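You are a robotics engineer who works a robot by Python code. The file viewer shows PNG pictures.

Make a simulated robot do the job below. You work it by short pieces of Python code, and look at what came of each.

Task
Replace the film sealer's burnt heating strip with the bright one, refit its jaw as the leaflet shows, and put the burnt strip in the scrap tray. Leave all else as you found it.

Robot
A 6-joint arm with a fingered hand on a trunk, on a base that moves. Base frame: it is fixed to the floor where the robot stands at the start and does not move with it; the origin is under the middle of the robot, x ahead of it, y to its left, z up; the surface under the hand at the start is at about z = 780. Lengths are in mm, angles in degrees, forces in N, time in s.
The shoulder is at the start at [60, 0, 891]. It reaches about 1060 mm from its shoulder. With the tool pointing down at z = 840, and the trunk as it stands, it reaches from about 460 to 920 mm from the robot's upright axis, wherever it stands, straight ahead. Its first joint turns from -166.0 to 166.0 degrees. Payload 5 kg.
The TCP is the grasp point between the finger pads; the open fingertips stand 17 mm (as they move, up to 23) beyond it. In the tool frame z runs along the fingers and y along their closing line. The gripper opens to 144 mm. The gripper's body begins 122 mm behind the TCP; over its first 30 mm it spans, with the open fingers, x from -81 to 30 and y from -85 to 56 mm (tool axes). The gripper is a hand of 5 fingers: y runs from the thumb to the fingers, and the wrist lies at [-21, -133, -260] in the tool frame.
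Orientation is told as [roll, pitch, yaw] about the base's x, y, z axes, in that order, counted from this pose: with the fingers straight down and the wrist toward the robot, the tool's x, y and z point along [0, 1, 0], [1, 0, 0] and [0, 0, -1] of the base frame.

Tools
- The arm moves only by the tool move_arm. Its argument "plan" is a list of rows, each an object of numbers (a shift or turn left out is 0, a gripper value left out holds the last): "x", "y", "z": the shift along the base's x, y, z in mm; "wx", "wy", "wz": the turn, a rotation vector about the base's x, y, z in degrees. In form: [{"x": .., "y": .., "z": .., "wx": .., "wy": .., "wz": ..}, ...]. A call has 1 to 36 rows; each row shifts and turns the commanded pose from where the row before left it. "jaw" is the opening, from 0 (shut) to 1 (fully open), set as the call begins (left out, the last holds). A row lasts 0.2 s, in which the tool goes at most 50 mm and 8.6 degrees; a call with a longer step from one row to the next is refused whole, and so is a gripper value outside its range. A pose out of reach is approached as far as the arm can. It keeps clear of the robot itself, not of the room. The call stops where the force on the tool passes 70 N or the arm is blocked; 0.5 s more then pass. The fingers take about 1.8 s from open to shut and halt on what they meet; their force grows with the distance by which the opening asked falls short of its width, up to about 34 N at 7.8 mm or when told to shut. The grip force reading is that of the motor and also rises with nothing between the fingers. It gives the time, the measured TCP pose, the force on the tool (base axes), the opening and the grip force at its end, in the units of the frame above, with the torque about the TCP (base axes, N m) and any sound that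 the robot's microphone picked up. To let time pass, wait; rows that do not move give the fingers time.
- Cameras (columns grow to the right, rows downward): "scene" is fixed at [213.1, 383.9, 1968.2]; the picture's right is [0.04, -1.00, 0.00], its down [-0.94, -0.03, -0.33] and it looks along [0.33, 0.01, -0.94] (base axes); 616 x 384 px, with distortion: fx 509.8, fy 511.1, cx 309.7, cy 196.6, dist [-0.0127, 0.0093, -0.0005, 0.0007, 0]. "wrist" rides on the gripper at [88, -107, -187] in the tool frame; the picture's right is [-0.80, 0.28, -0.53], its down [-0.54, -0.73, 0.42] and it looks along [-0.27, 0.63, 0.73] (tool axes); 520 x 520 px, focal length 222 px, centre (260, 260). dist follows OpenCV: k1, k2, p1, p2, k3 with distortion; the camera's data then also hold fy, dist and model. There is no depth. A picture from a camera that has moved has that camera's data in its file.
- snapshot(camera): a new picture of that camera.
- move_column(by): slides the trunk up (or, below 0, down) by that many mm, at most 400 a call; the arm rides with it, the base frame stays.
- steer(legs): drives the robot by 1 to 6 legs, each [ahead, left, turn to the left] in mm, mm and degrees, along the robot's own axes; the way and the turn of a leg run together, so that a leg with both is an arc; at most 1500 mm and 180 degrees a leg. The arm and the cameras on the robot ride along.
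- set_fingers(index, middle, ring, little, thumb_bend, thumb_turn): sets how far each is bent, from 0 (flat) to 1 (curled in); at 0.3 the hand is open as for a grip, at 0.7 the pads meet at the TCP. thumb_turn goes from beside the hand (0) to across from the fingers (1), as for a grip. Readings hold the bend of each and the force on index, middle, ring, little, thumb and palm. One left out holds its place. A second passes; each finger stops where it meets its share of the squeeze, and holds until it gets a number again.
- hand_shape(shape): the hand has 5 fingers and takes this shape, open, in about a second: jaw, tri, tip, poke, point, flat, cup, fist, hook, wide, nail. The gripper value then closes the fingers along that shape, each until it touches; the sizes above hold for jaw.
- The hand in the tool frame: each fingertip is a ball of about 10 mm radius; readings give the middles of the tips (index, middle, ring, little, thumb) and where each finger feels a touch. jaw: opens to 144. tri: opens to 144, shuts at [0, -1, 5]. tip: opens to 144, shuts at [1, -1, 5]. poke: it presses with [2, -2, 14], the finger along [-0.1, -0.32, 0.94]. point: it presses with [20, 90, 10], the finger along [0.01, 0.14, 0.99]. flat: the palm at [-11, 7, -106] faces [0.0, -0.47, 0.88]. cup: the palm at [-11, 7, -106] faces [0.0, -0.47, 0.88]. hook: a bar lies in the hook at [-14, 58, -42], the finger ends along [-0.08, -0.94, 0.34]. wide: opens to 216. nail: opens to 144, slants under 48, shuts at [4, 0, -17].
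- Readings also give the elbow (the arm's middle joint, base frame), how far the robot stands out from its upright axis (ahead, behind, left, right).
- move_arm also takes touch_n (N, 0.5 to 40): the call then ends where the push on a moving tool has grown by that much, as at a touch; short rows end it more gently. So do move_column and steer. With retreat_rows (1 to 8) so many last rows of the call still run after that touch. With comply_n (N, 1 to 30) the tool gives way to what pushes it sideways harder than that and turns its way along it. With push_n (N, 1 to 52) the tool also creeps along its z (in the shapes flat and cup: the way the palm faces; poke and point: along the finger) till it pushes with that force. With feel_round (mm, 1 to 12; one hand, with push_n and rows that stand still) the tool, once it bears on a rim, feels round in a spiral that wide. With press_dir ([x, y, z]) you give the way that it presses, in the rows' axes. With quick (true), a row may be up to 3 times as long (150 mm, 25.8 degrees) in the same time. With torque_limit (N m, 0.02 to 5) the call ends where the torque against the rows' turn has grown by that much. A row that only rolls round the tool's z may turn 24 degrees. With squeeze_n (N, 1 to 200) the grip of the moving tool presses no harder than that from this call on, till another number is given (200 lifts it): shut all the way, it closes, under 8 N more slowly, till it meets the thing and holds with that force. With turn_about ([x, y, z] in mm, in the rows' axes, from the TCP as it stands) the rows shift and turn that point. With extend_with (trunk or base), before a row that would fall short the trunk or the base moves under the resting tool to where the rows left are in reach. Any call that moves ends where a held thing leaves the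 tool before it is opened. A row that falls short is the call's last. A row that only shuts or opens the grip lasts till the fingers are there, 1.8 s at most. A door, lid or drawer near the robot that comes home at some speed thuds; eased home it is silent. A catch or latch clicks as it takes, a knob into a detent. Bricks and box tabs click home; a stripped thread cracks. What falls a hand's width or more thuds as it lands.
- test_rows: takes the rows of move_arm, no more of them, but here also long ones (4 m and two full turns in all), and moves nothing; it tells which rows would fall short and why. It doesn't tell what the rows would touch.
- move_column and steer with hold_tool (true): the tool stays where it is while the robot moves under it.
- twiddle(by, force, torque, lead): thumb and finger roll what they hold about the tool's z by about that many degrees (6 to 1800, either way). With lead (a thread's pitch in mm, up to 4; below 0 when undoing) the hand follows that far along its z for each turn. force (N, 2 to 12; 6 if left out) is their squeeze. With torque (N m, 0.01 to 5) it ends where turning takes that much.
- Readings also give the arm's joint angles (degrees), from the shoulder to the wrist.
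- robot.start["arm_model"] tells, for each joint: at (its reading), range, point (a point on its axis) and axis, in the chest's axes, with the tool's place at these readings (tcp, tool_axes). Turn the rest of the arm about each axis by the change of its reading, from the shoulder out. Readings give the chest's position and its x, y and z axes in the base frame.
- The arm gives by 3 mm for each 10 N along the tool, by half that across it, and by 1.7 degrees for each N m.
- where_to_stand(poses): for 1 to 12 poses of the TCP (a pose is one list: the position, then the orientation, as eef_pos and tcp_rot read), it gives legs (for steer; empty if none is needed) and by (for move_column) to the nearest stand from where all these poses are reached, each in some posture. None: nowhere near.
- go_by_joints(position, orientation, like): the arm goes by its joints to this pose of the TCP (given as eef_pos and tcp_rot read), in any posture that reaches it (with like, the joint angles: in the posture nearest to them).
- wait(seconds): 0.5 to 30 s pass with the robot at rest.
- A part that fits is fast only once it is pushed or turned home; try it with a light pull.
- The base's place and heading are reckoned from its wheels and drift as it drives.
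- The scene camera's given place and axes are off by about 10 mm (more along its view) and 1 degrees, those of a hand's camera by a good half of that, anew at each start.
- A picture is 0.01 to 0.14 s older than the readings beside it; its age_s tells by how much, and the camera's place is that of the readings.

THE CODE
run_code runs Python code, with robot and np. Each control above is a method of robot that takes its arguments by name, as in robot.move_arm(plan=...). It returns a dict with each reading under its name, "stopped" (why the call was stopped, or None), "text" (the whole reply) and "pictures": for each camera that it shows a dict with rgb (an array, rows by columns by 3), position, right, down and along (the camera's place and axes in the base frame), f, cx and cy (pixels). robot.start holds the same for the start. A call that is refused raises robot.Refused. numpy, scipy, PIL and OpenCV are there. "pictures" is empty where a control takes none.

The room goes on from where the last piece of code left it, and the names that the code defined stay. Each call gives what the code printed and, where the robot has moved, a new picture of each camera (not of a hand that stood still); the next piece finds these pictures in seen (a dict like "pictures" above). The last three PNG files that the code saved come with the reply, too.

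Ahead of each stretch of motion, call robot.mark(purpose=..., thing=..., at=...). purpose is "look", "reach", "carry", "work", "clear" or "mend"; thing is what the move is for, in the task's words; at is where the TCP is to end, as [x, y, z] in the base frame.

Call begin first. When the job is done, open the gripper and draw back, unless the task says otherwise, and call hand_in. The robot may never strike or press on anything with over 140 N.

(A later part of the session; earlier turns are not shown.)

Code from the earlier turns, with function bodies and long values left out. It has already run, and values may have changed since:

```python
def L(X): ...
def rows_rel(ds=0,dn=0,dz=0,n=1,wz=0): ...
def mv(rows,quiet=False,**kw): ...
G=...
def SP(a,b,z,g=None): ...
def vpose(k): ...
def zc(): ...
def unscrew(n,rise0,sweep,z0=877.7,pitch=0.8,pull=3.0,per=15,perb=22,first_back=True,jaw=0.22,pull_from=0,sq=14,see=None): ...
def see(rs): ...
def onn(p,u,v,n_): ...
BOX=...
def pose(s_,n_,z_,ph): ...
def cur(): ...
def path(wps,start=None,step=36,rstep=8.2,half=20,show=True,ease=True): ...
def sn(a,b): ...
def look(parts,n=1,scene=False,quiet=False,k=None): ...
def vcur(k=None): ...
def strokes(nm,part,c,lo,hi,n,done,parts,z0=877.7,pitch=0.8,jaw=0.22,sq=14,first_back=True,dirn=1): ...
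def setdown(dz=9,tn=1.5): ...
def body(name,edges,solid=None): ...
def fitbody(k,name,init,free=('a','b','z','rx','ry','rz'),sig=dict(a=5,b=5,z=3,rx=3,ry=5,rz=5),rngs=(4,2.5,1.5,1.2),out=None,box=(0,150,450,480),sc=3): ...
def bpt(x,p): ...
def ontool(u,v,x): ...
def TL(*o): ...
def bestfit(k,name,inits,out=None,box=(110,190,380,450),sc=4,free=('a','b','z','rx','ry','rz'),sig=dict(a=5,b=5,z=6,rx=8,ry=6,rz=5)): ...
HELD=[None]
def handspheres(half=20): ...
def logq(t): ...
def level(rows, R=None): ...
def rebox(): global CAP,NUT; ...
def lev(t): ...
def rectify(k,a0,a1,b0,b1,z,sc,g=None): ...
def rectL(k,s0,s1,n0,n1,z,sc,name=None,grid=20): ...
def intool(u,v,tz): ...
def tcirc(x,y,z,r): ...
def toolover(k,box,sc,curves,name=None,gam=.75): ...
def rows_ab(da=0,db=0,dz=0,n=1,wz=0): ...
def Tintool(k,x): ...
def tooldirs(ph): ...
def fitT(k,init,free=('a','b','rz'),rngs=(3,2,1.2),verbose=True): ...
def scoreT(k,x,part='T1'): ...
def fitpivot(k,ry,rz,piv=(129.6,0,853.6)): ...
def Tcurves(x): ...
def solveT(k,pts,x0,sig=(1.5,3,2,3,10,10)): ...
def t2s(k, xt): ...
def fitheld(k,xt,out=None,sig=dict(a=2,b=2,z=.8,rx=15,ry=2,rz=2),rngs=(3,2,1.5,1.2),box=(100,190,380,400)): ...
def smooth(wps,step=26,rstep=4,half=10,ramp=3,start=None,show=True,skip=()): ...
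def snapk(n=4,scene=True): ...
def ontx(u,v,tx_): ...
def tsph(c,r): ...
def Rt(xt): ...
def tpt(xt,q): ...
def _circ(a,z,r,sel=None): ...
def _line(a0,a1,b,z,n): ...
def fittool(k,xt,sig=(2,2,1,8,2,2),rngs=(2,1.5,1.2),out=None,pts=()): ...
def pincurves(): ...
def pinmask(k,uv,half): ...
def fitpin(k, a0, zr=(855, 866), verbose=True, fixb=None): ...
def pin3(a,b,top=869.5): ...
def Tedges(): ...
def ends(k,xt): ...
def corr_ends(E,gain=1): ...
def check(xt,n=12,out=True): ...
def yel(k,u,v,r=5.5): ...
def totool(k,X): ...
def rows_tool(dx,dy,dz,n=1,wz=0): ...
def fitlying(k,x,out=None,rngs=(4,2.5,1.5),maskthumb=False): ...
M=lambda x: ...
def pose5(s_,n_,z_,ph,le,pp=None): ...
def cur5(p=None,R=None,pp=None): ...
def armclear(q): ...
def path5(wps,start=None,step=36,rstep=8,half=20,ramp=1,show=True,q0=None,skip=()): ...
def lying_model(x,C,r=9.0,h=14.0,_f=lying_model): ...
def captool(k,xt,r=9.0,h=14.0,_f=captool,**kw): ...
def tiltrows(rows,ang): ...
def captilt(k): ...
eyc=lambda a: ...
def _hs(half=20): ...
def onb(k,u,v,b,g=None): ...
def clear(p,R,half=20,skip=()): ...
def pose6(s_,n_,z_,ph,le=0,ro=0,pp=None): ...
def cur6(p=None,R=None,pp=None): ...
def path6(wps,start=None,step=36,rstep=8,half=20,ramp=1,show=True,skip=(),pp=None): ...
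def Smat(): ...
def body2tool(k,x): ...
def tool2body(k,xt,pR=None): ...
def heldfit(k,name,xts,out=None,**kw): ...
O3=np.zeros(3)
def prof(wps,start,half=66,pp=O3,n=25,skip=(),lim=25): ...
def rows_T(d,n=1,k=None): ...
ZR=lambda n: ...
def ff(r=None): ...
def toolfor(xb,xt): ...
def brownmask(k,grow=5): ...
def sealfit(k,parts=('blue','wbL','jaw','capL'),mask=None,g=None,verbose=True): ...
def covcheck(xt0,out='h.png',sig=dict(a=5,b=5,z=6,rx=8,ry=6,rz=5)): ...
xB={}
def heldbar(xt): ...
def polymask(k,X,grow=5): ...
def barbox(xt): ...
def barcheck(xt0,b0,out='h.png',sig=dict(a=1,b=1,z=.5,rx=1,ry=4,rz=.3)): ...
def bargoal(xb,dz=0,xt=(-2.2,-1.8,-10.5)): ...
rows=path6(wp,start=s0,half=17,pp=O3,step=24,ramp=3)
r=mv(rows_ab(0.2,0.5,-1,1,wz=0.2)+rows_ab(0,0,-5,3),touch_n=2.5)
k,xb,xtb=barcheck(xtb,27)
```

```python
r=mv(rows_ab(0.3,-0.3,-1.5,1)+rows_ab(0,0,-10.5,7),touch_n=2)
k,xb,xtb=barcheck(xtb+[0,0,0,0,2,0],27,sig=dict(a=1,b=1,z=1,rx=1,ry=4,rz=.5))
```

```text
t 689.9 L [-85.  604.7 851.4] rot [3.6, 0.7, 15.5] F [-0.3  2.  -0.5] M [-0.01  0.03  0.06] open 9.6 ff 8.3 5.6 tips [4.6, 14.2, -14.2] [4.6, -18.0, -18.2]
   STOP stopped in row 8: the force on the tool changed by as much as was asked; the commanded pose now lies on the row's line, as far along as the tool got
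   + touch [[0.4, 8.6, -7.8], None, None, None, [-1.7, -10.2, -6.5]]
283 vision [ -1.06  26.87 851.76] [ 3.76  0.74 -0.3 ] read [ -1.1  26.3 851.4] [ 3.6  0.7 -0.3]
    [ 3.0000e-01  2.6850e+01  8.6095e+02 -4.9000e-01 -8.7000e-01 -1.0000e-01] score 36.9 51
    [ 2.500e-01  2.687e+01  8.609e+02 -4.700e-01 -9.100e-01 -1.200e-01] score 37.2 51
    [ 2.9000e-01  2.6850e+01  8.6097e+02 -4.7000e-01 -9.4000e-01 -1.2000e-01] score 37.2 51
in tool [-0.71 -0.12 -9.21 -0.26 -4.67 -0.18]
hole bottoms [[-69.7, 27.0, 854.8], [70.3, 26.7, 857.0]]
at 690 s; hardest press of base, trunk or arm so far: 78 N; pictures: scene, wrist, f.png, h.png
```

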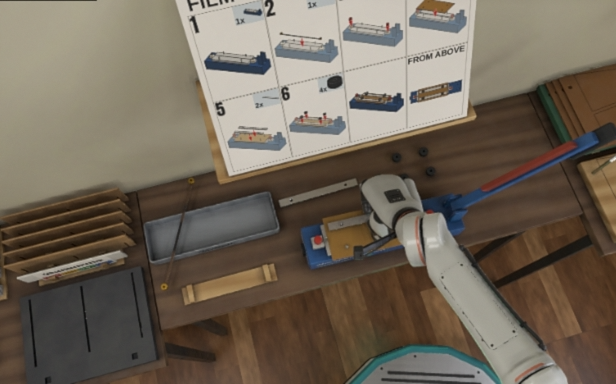

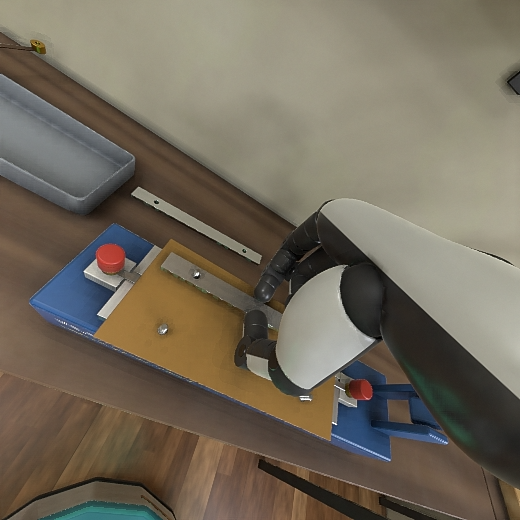

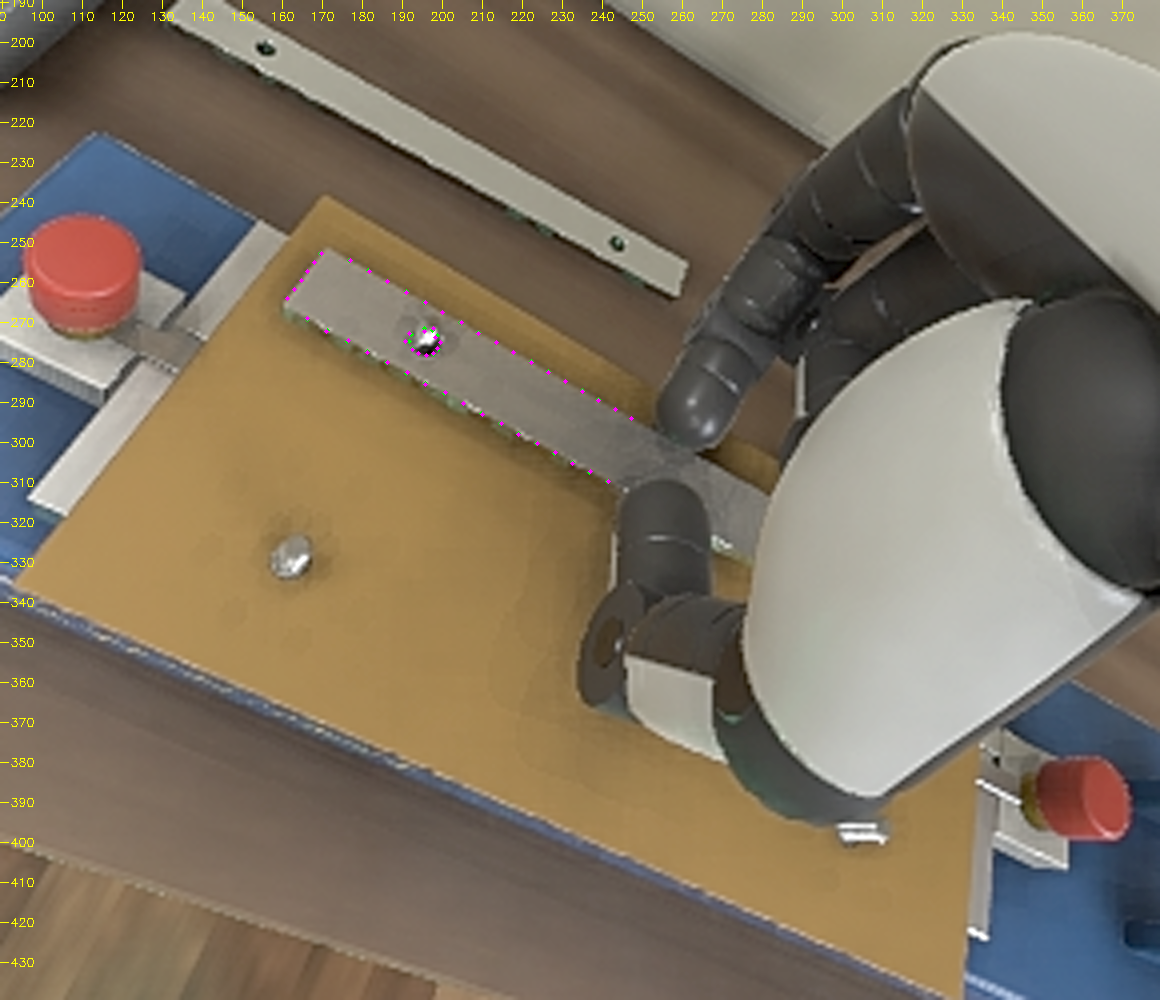

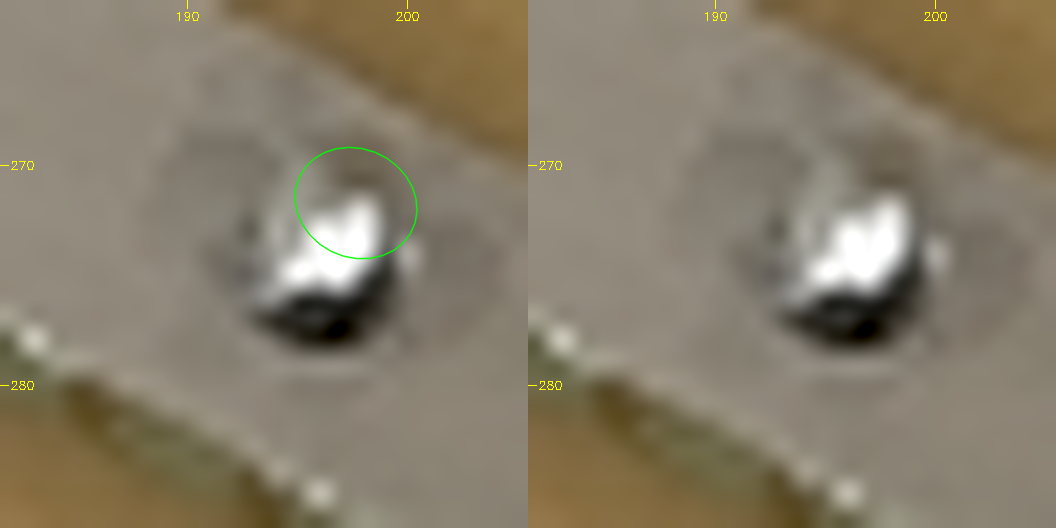

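```python
robot.mark(purpose='clear',thing='far bar',at=list(map(float,SP(-2,28,872))))
r=mv(ZR(3),jaw=0.165)
HELD[0]=None
k=snapk(n=4,scene=False);sealfit(k,parts=('blue','wbL','capL','capR','wbR'),mask=brownmask(k,9),verbose=False)
print('far bar');bestfit(k,'B',[(0,27,860.6,0,0,0)],sig=dict(a=2,b=2,z=.5,rx=1,ry=2,rz=1))
xB['N']=bestfit(k,'B',[xB['N']],free=('a','b','rz'));print(L(SP(*xB['N'][:3])).round(1),xB['N'][5]+G['rot'])
c_=np.array([sn(a_,b_) for a_ in(-100.3,100.3) for b_ in(18,36)]);BOX['barF']=(c_[:,0].min(),c_[:,0].max(),c_[:,1].min(),c_[:,1].max(),855,860.7)
XT=(-2.2,-1.3,-10.5)
pe,Re=bargoal(xB['N'],12,XT);e6=cur6(pe,Re,pp=O3);s0=cur6(*vpose(k),pp=O3);print(s0.round(1),e6.round(1))
wp=[(s0[0]-3,s0[1]+2,868,-2,-3,-.5),(-125,662,876,-.5,-2,0),(-165,714,846,1.5,-.5,0),(e6[0],e6[1],808,e6[3],0,0),tuple(e6)]
rows=path6(wp,start=s0,half=23,pp=O3,step=32,ramp=1,skip=('studs','barF'))
robot.mark(purpose='reach',thing='near bar',at=list(map(float,bargoal(xB['N'],0,XT)[0])))
r=mv(rows)
k=snapk(n=4,scene=False)
xb,xtb=heldfit(k,'B',[body2tool(k,xB['N']),body2tool(k,xB['N'])+[2,0,0,0,0,0]],out='f.png',box=(110,190,380,420),sc=4,sig=dict(a=5,b=5,z=1,rx=.3,ry=.3,rz=2))
```

```text
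t 691.4 L [-85.1 604.3 851.8] rot [3.6, 0.7, 15.5] F [ 0.   0.8 -0.1] M [ 0.01  0.03 -0.01] open 23.9 ff 0.0 0.0 tips [3.9, 23.2, -14.7] [2.7, -23.7, -17.7]
far bar
    [ 1.4000e-01  2.6330e+01  8.6051e+02  6.0000e-02 -8.7000e-01 -3.8000e-01] score 44.2 58
    [-94.7  138.71 785.2    0.     0.     3.65] score 79.2 116
[-175.1  720.   785.2] 1.9191624607436628
[-8.510e+01  6.049e+02  8.520e+02 -2.300e+00 -3.600e+00 -8.000e-01] [-177.4  721.2  786.7    1.7   -0.     0. ]
8 rows; clearance {'base': 18, 'jaw': 4, 'table': 13, 'bars': 11, 'sheet': 2} q [-35.  23.   0.  94. -29.  33.  23.]
t 693.5 L [-176.4  720.8  785.7] rot [-0.2, 0.0, 19.0] F [ 0.4 -0.   0.6] M [-0.02 -0.    0.04] open 24.1 ff 0.1 0.1 tips [3.9, 23.2, -14.7] [2.7, -23.7, -17.7]
    [-9.4850e+01  1.3901e+02  7.8545e+02  5.0000e-02  2.0000e-02  3.6000e+00] score 46.8 60
    [-9.4850e+01  1.3902e+02  7.8544e+02  5.0000e-02  1.0000e-02  3.6000e+00] score 46.6 60
in tool [-1.77 -2.7   2.12  0.05  0.28 -0.24]
at 693 s; hardest press of base, trunk or arm so far: 78 N; pictures: scene, wrist, f.png
```

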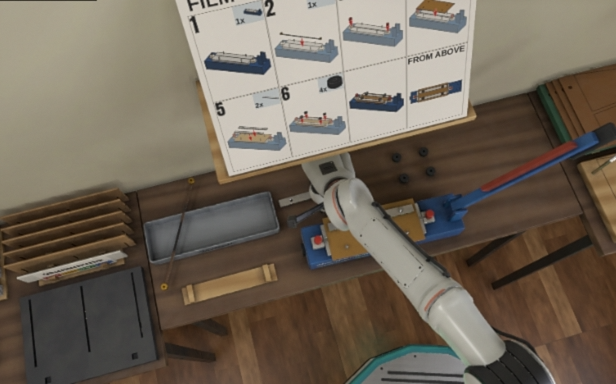

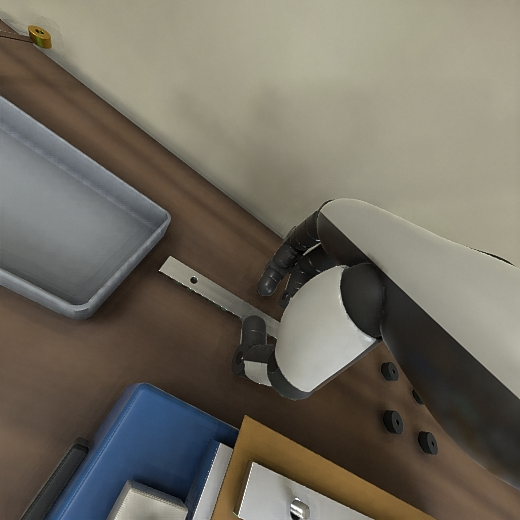

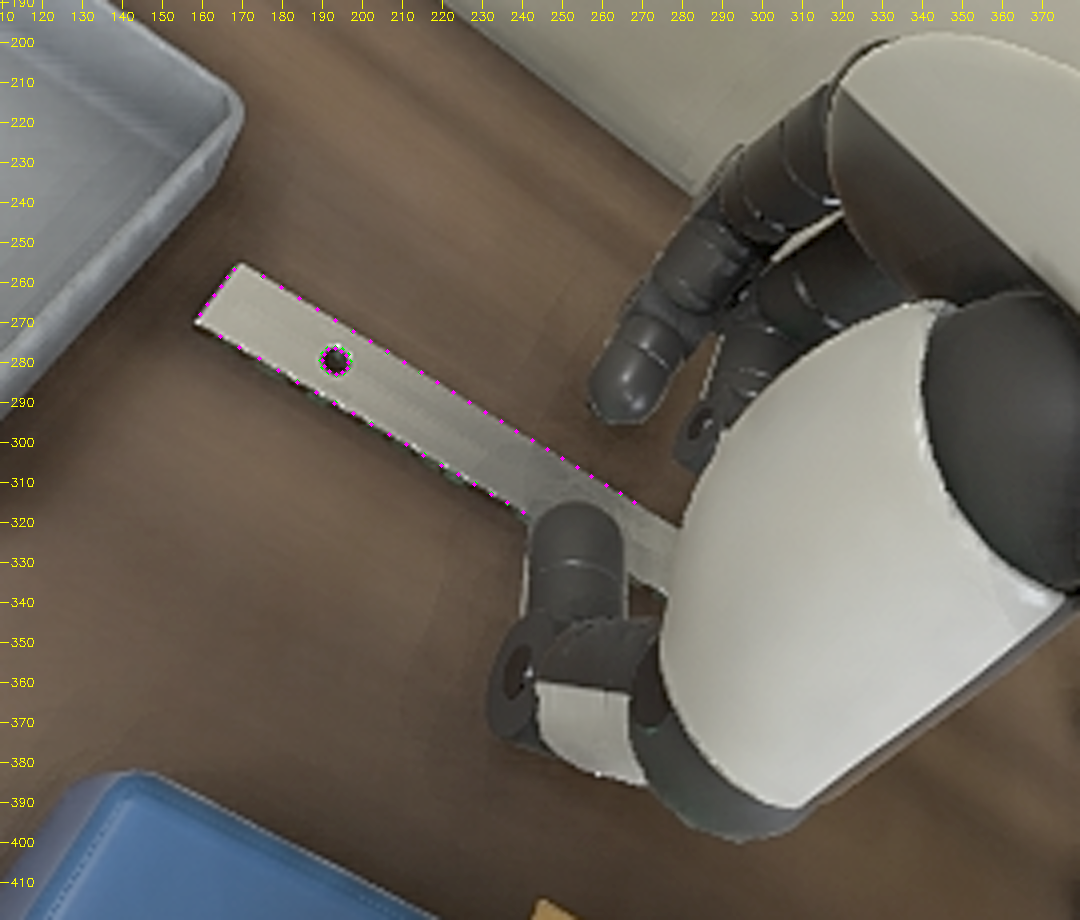

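```python
r=mv(rows_T((-0.1,-1.4,8.5),2)+rows_T((0,0,6.5),4),touch_n=3)
k=snapk(n=4,scene=False)
xb,xtb=heldfit(k,'B',[body2tool(k,xb)],sig=dict(a=5,b=5,z=.7,rx=.3,ry=.3,rz=2))
```

```text
t 695.4 L [-176.7  719.5  774.3] rot [-0.2, -0.1, 19.0] F [-0.6 -0.1  1.8] M [ 0.04  0.03 -0.01] open 24.1 ff 1.6 0.0 tips [3.2, 21.7, -16.1] [2.7, -23.7, -17.7]
   STOP stopped in row 6: the force on the tool changed by as much as was asked; the commanded pose now lies on the row's line, as far along as the tool got
   + touch [[8.7, 16.2, -5.6], None, None, None, None]
    [-9.5030e+01  1.3719e+02  7.8545e+02  6.0000e-02  1.0000e-02  3.5500e+00] score 44.8 58
in tool [ -1.78  -2.18 -10.55   0.08   0.17  -0.19]
at 695 s; hardest press of base, trunk or arm so far: 78 N; pictures: scene, wrist
```

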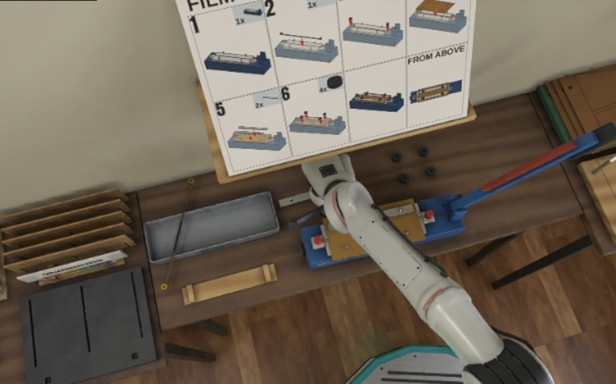

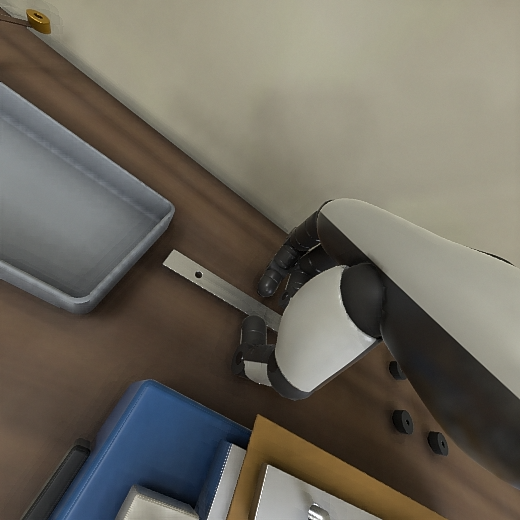

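```python
r=mv(rows_T((-0.2,-0.5,0),1)+ZR(8),jaw=0,squeeze_n=5,push_n=3)
k=snapk(n=4,scene=False)
xb,xtb=heldfit(k,'B',[xtb],sig=dict(a=5,b=5,z=.7,rx=.3,ry=.3,rz=2))
xt_table=xtb.copy();k_tab=k
robot.mark(purpose='carry',thing='near bar',at=list(map(float,SP(-1.5,-26,851))))
r=mv(rows_rel(0,0,16,3))
k=snapk(n=4,scene=False)
xb,xtb=heldfit(k,'B',[xt_table+[0,0,0.5,0,ry,0] for ry in(-9,-6,-3,0)],out='f.png',box=(150,230,310,350),sc=7,sig=dict(a=.7,b=.7,z=1,rx=3,ry=6,rz=.3))
```

```text
t 698.6 L [-176.9  719.3  775.2] rot [-0.2, 0.0, 19.0] F [-0.3  0.1  2.8] M [-0.05  0.04  0.03] open 8.8 ff 7.5 6.6 tips [5.5, 12.5, -15.3] [3.2, -20.8, -17.2]
   + touch [[0.7, 5.1, -8.9], None, None, None, [-1.3, -13.6, -7.2]]
    [-9.6120e+01  1.3584e+02  7.8624e+02  0.0000e+00  1.1000e-01  3.7400e+00] score 40.6 53
in tool [ -1.36  -3.6  -10.54   0.08   0.17  -0.29]
t 699.6 L [-175.6  720.9  790.6] rot [-0.2, 0.0, 19.0] F [-0.1 -0.5 -1.1] M [ 0.02  0.03 -0.02] open 7.9 ff 5.2 5.2 tips [5.5, 12.5, -15.3] [3.2, -20.8, -17.2]
   + touch [[-1.5, 5.2, -7.1], None, None, None, [-3.0, -13.1, -5.7]]
    [-9.4260e+01  1.3685e+02  8.0072e+02  4.0000e-01 -5.4400e+00  3.7100e+00] score 36.4 53
    [-9.4250e+01  1.3684e+02  8.0072e+02  4.0000e-01 -5.4000e+00  3.7200e+00] score 36.3 53
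    [-9.4240e+01  1.3684e+02  8.0071e+02  3.8000e-01 -5.3500e+00  3.7400e+00] score 36.4 53
    [-9.4230e+01  1.3684e+02  8.0071e+02  3.4000e-01 -5.3100e+00  3.7500e+00] score 36.6 53
in tool [ -1.12  -3.64 -10.07  -0.28  -5.1   -0.37]
at 700 s; hardest press of base, trunk or arm so far: 78 N; pictures: scene, wrist, f.png
```

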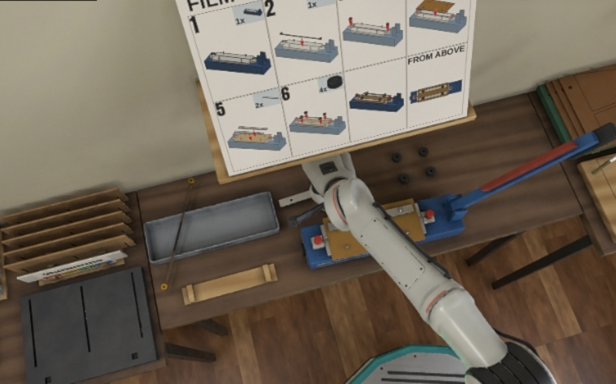

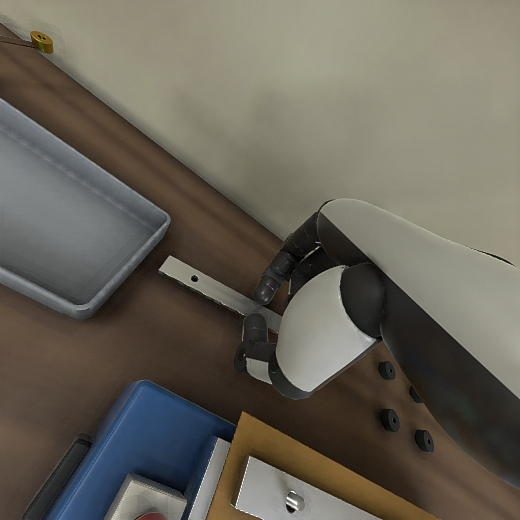

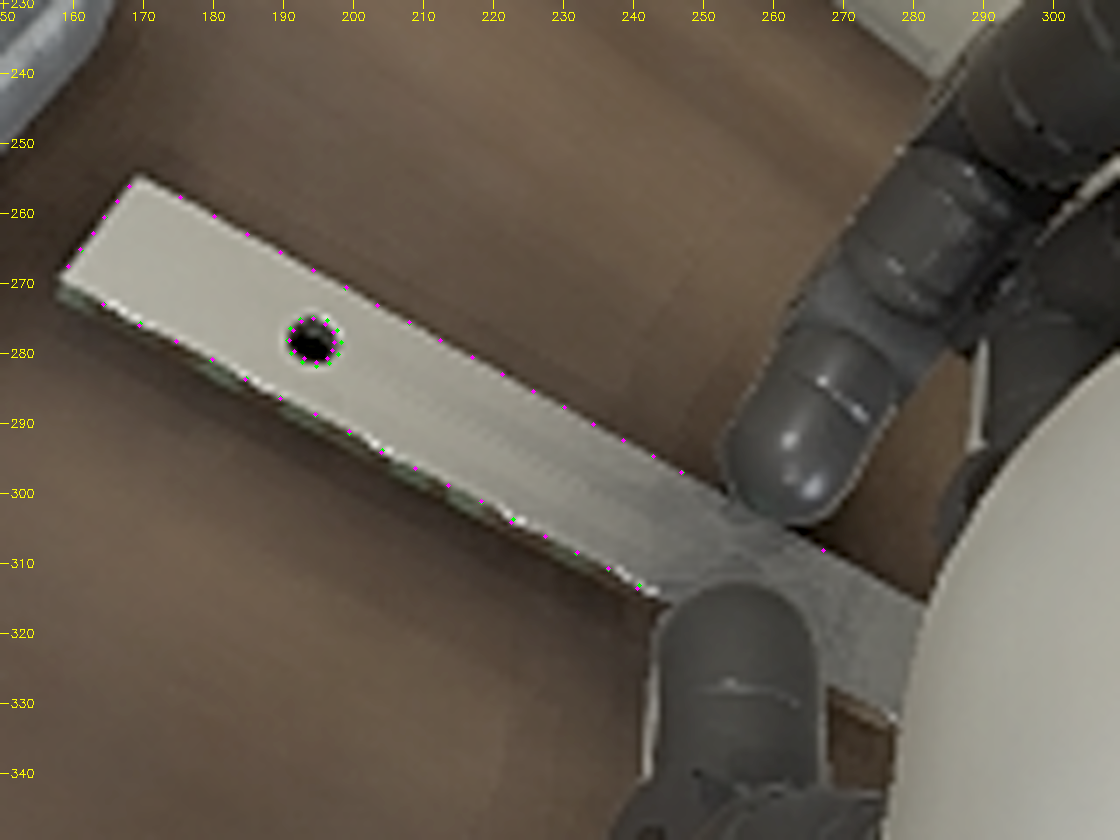

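```python
HELD[0]=heldbar(xtb);BOX.pop('bars',None)
pe,Re=toolfor(np.array([0,-27,879,0,-0.7,0.]),xtb);e6=cur6(pe,Re,pp=O3);print(e6.round(2))
s0=cur6(pp=O3)
wp=[(-170,716,826,1,-1.5,0),(-150,692,864,0,-3,0),(-110,632,882,-1.5,-4,-.3),(e6[0]-4,e6[1]+18,881,e6[3],e6[4],e6[5]),tuple(e6)]
rows=path6(wp,start=s0,half=17,pp=O3,step=24,ramp=3)
r=mv(rows,jaw=0,squeeze_n=6.5)
if not r['stopped']: k,xb,xtb=barcheck(xtb,-27)
```

```text
[-8.7270e+01  5.5513e+02  8.6902e+02 -2.3400e+00 -4.4000e+00 -2.9000e-01]
14 rows; clearance {'base': 28, 'jaw': 17, 'trayF': 21, 'trayR': 11, 'studs': 5, 'table': 6, 'capL': 12, 'capR': 21, 'sheet': 15, 'barF': 20} q [-28. -10.   0. 123. -17.  36.  11.]
t 703.3 L [-87.3 555.4 865.2] rot [4.5, 0.4, 15.5] F [ 0.2 -0.7 -1.8] M [-0.02 -0.    0.01] open 7.8 ff 6.6 6.6 tips [5.5, 12.5, -15.3] [3.2, -20.8, -17.2]
   + touch [[-2.1, 4.8, -7.0], None, None, None, [-1.9, -13.1, -5.7]]
289 vision [ -2.93 -23.82 866.15] [ 4.61  0.4  -0.21] read [ -1.9 -23.2 865.2] [ 4.5  0.4 -0.3]
    [-1.2700e+00 -2.7600e+01  8.7611e+02  1.3000e-01 -3.7100e+00  2.0000e-01] score 37.2 53
    [-1.2500e+00 -2.7610e+01  8.7611e+02  1.2000e-01 -3.6700e+00  2.1000e-01] score 37.1 53
    [-1.2800e+00 -2.7600e+01  8.7611e+02  1.2000e-01 -3.7400e+00  2.0000e-01] score 36.9 53
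in tool [ -0.87  -3.84 -10.03  -0.53  -8.33  -0.43]
hole bottoms [[-70.8, -27.8, 866.6], [68.9, -27.3, 875.7]]
at 703 s; hardest press of base, trunk or arm so far: 78 N; pictures: scene, wrist, f.png, h.png
```

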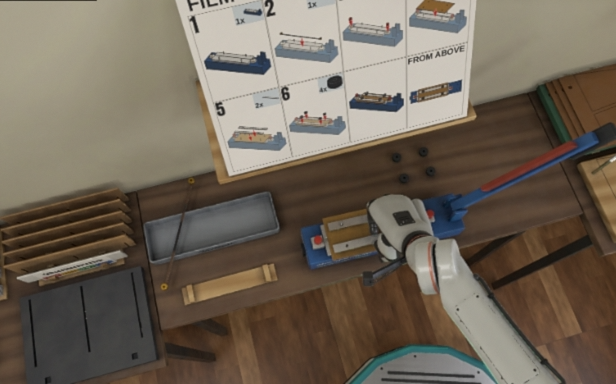

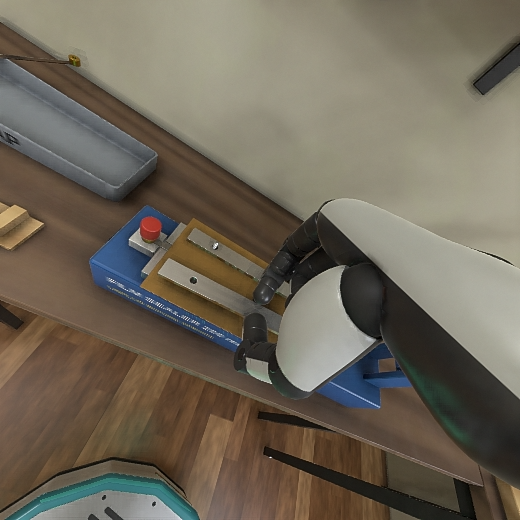

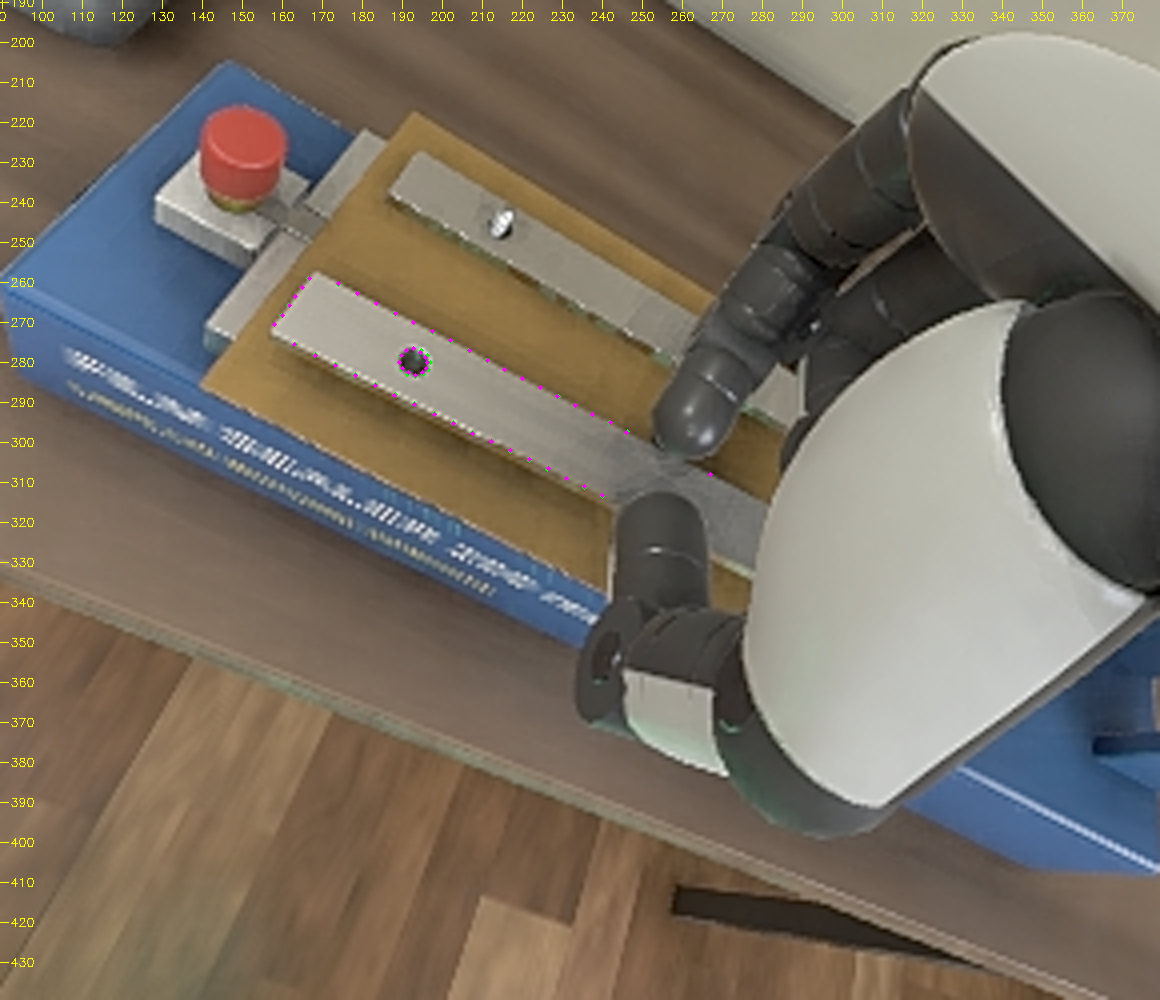

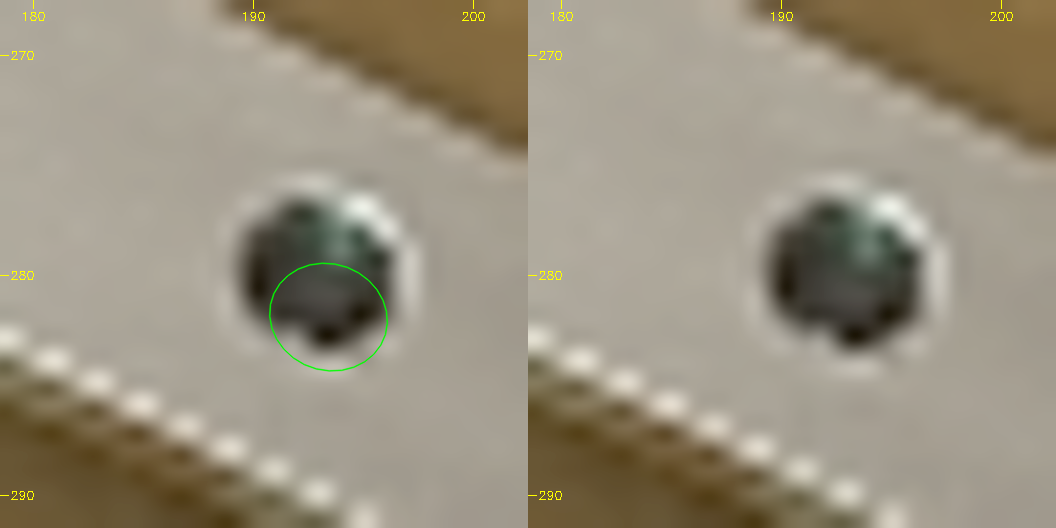

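```python
r=mv(rows_ab(0.7,0.4,-0.5,1)+rows_ab(0,0,-5,3),touch_n=2.5)
k,xb,xtb=barcheck(xtb,-27)
```

```text
t 704.4 L [-88.4 554.  860.7] rot [4.5, 0.5, 15.5] F [-0.4  0.  -1. ] M [-0.01  0.    0.01] open 7.8 ff 6.6 6.6 tips [5.5, 12.5, -15.3] [3.2, -20.8, -17.2]
   + touch [[-2.1, 4.4, -6.6], None, None, None, [-2.7, -13.2, -6.3]]
290 vision [ -2.22 -23.89 860.93] [ 4.57  0.49 -0.23] read [ -3.  -24.5 860.7] [ 4.5  0.5 -0.3]
    [-6.6000e-01 -2.7550e+01  8.7077e+02 -4.2000e-01 -3.5500e+00  7.0000e-02] score 43.6 53
    [-6.5000e-01 -2.7560e+01  8.7077e+02 -4.1000e-01 -3.5200e+00  8.0000e-02] score 43.6 53
    [-6.6000e-01 -2.7550e+01  8.7077e+02 -4.4000e-01 -3.5600e+00  6.0000e-02] score 43.9 53
in tool [-0.79 -3.74 -9.91 -0.06 -8.13 -0.26]
hole bottoms [[-70.2, -27.7, 861.4], [69.5, -27.5, 870.1]]
at 704 s; hardest press of base, trunk or arm so far: 78 N; pictures: scene, wrist, f.png, h.png
```

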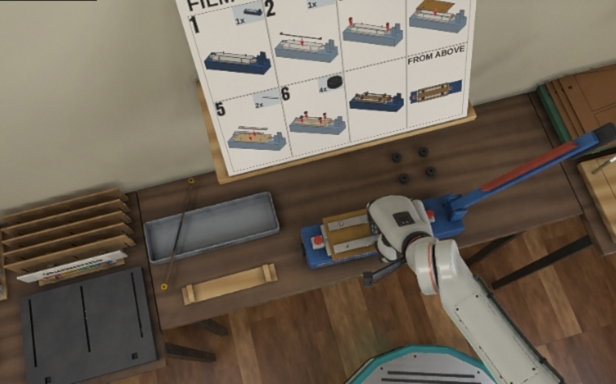

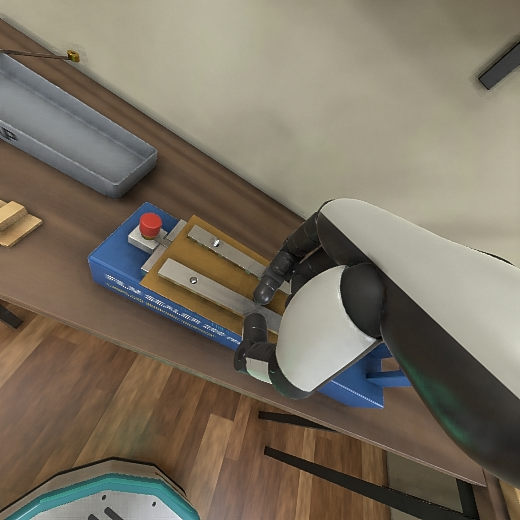

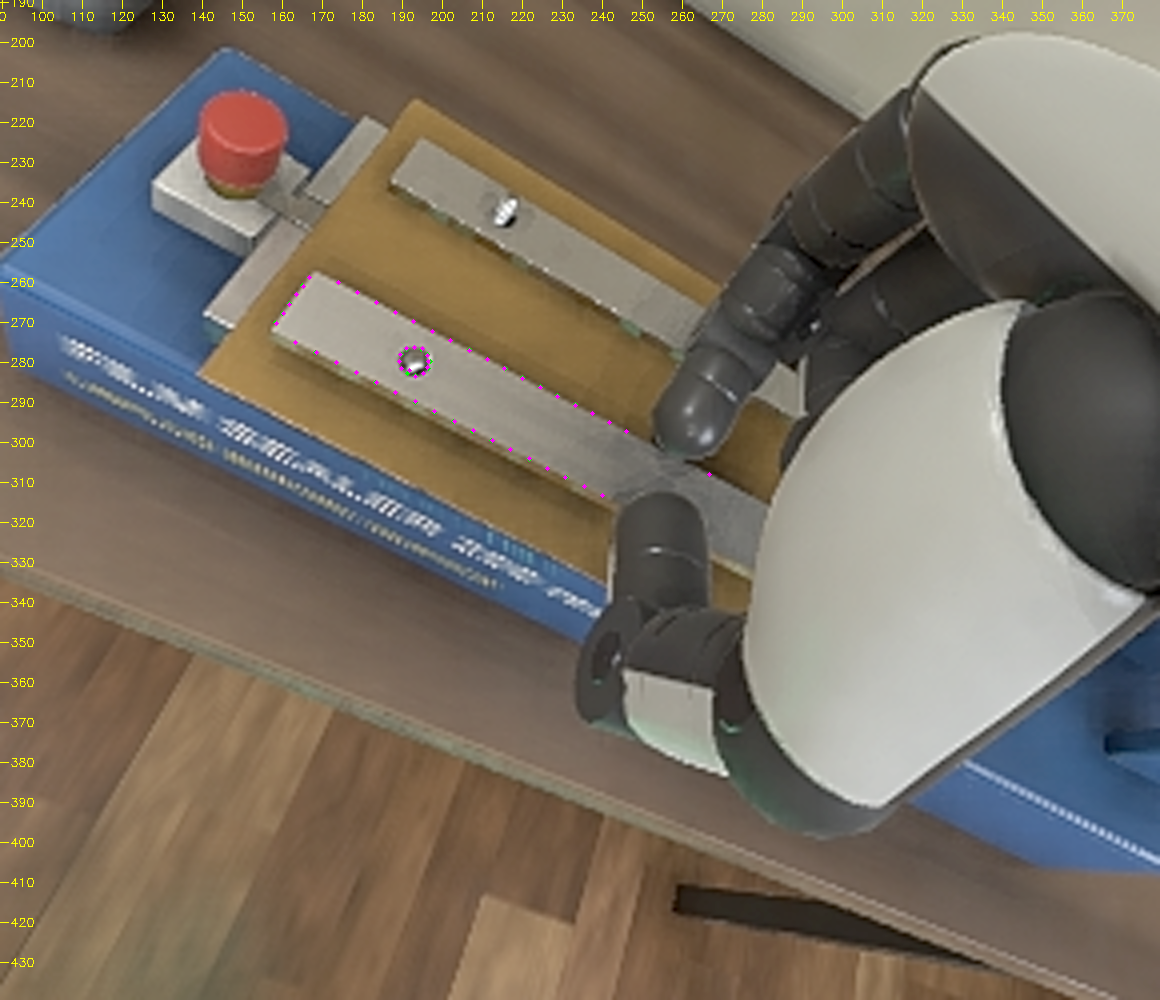

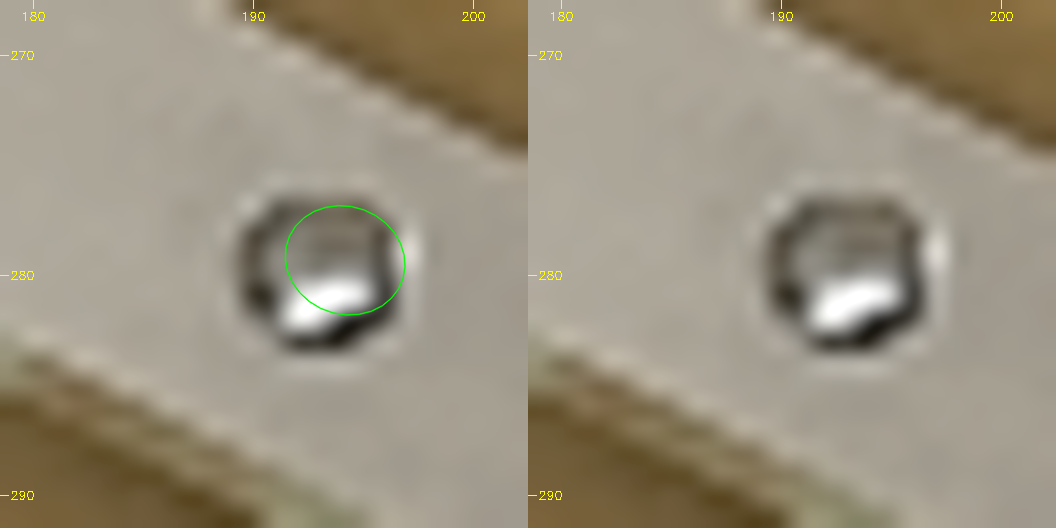

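```python
r=mv(rows_ab(0.2,0.3,-1.5,1)+rows_ab(0,0,-9,6),touch_n=2)
k,xb,xtb=barcheck(xtb+[0,0,0,0,3,0],-27,sig=dict(a=1,b=1,z=1,rx=1,ry=4,rz=.5))
```

```text
t 706.9 L [-86.1 555.1 851.5] rot [4.5, 0.5, 15.5] F [-1.2 -0.4  0. ] M [-0.01 -0.04 -0.03] open 7.4 ff 6.7 7.0 tips [5.5, 12.5, -15.3] [2.8, -21.7, -16.3]
   STOP stopped in row 7: the force on the tool changed by as much as was asked; the commanded pose now lies on the row's line, as far along as the tool got
   + touch [[-1.8, 4.3, -6.9], None, None, None, [-3.4, -13.4, -5.2]]
291 vision [ -1.37 -23.2  852.13] [ 4.54  0.44 -0.27] read [-7.000e-01 -2.340e+01  8.515e+02] [ 4.5  0.5 -0.3]
    [ 2.300e-01 -2.745e+01  8.620e+02  7.400e-01 -1.400e+00  5.000e-02] score 29.1 52
    [ 2.5000e-01 -2.7450e+01  8.6199e+02  7.5000e-01 -1.3100e+00  7.0000e-02] score 29.0 52
    [ 2.2000e-01 -2.7440e+01  8.6201e+02  7.3000e-01 -1.4600e+00  3.0000e-02] score 29.2 52
in tool [-0.82 -4.31 -9.94 -1.16 -6.   -0.34]
hole bottoms [[-69.6, -27.4, 855.2], [70.3, -27.3, 858.8]]
at 708 s; hardest press of base, trunk or arm so far: 78 N; pictures: scene, wrist, f.png, h.png
```

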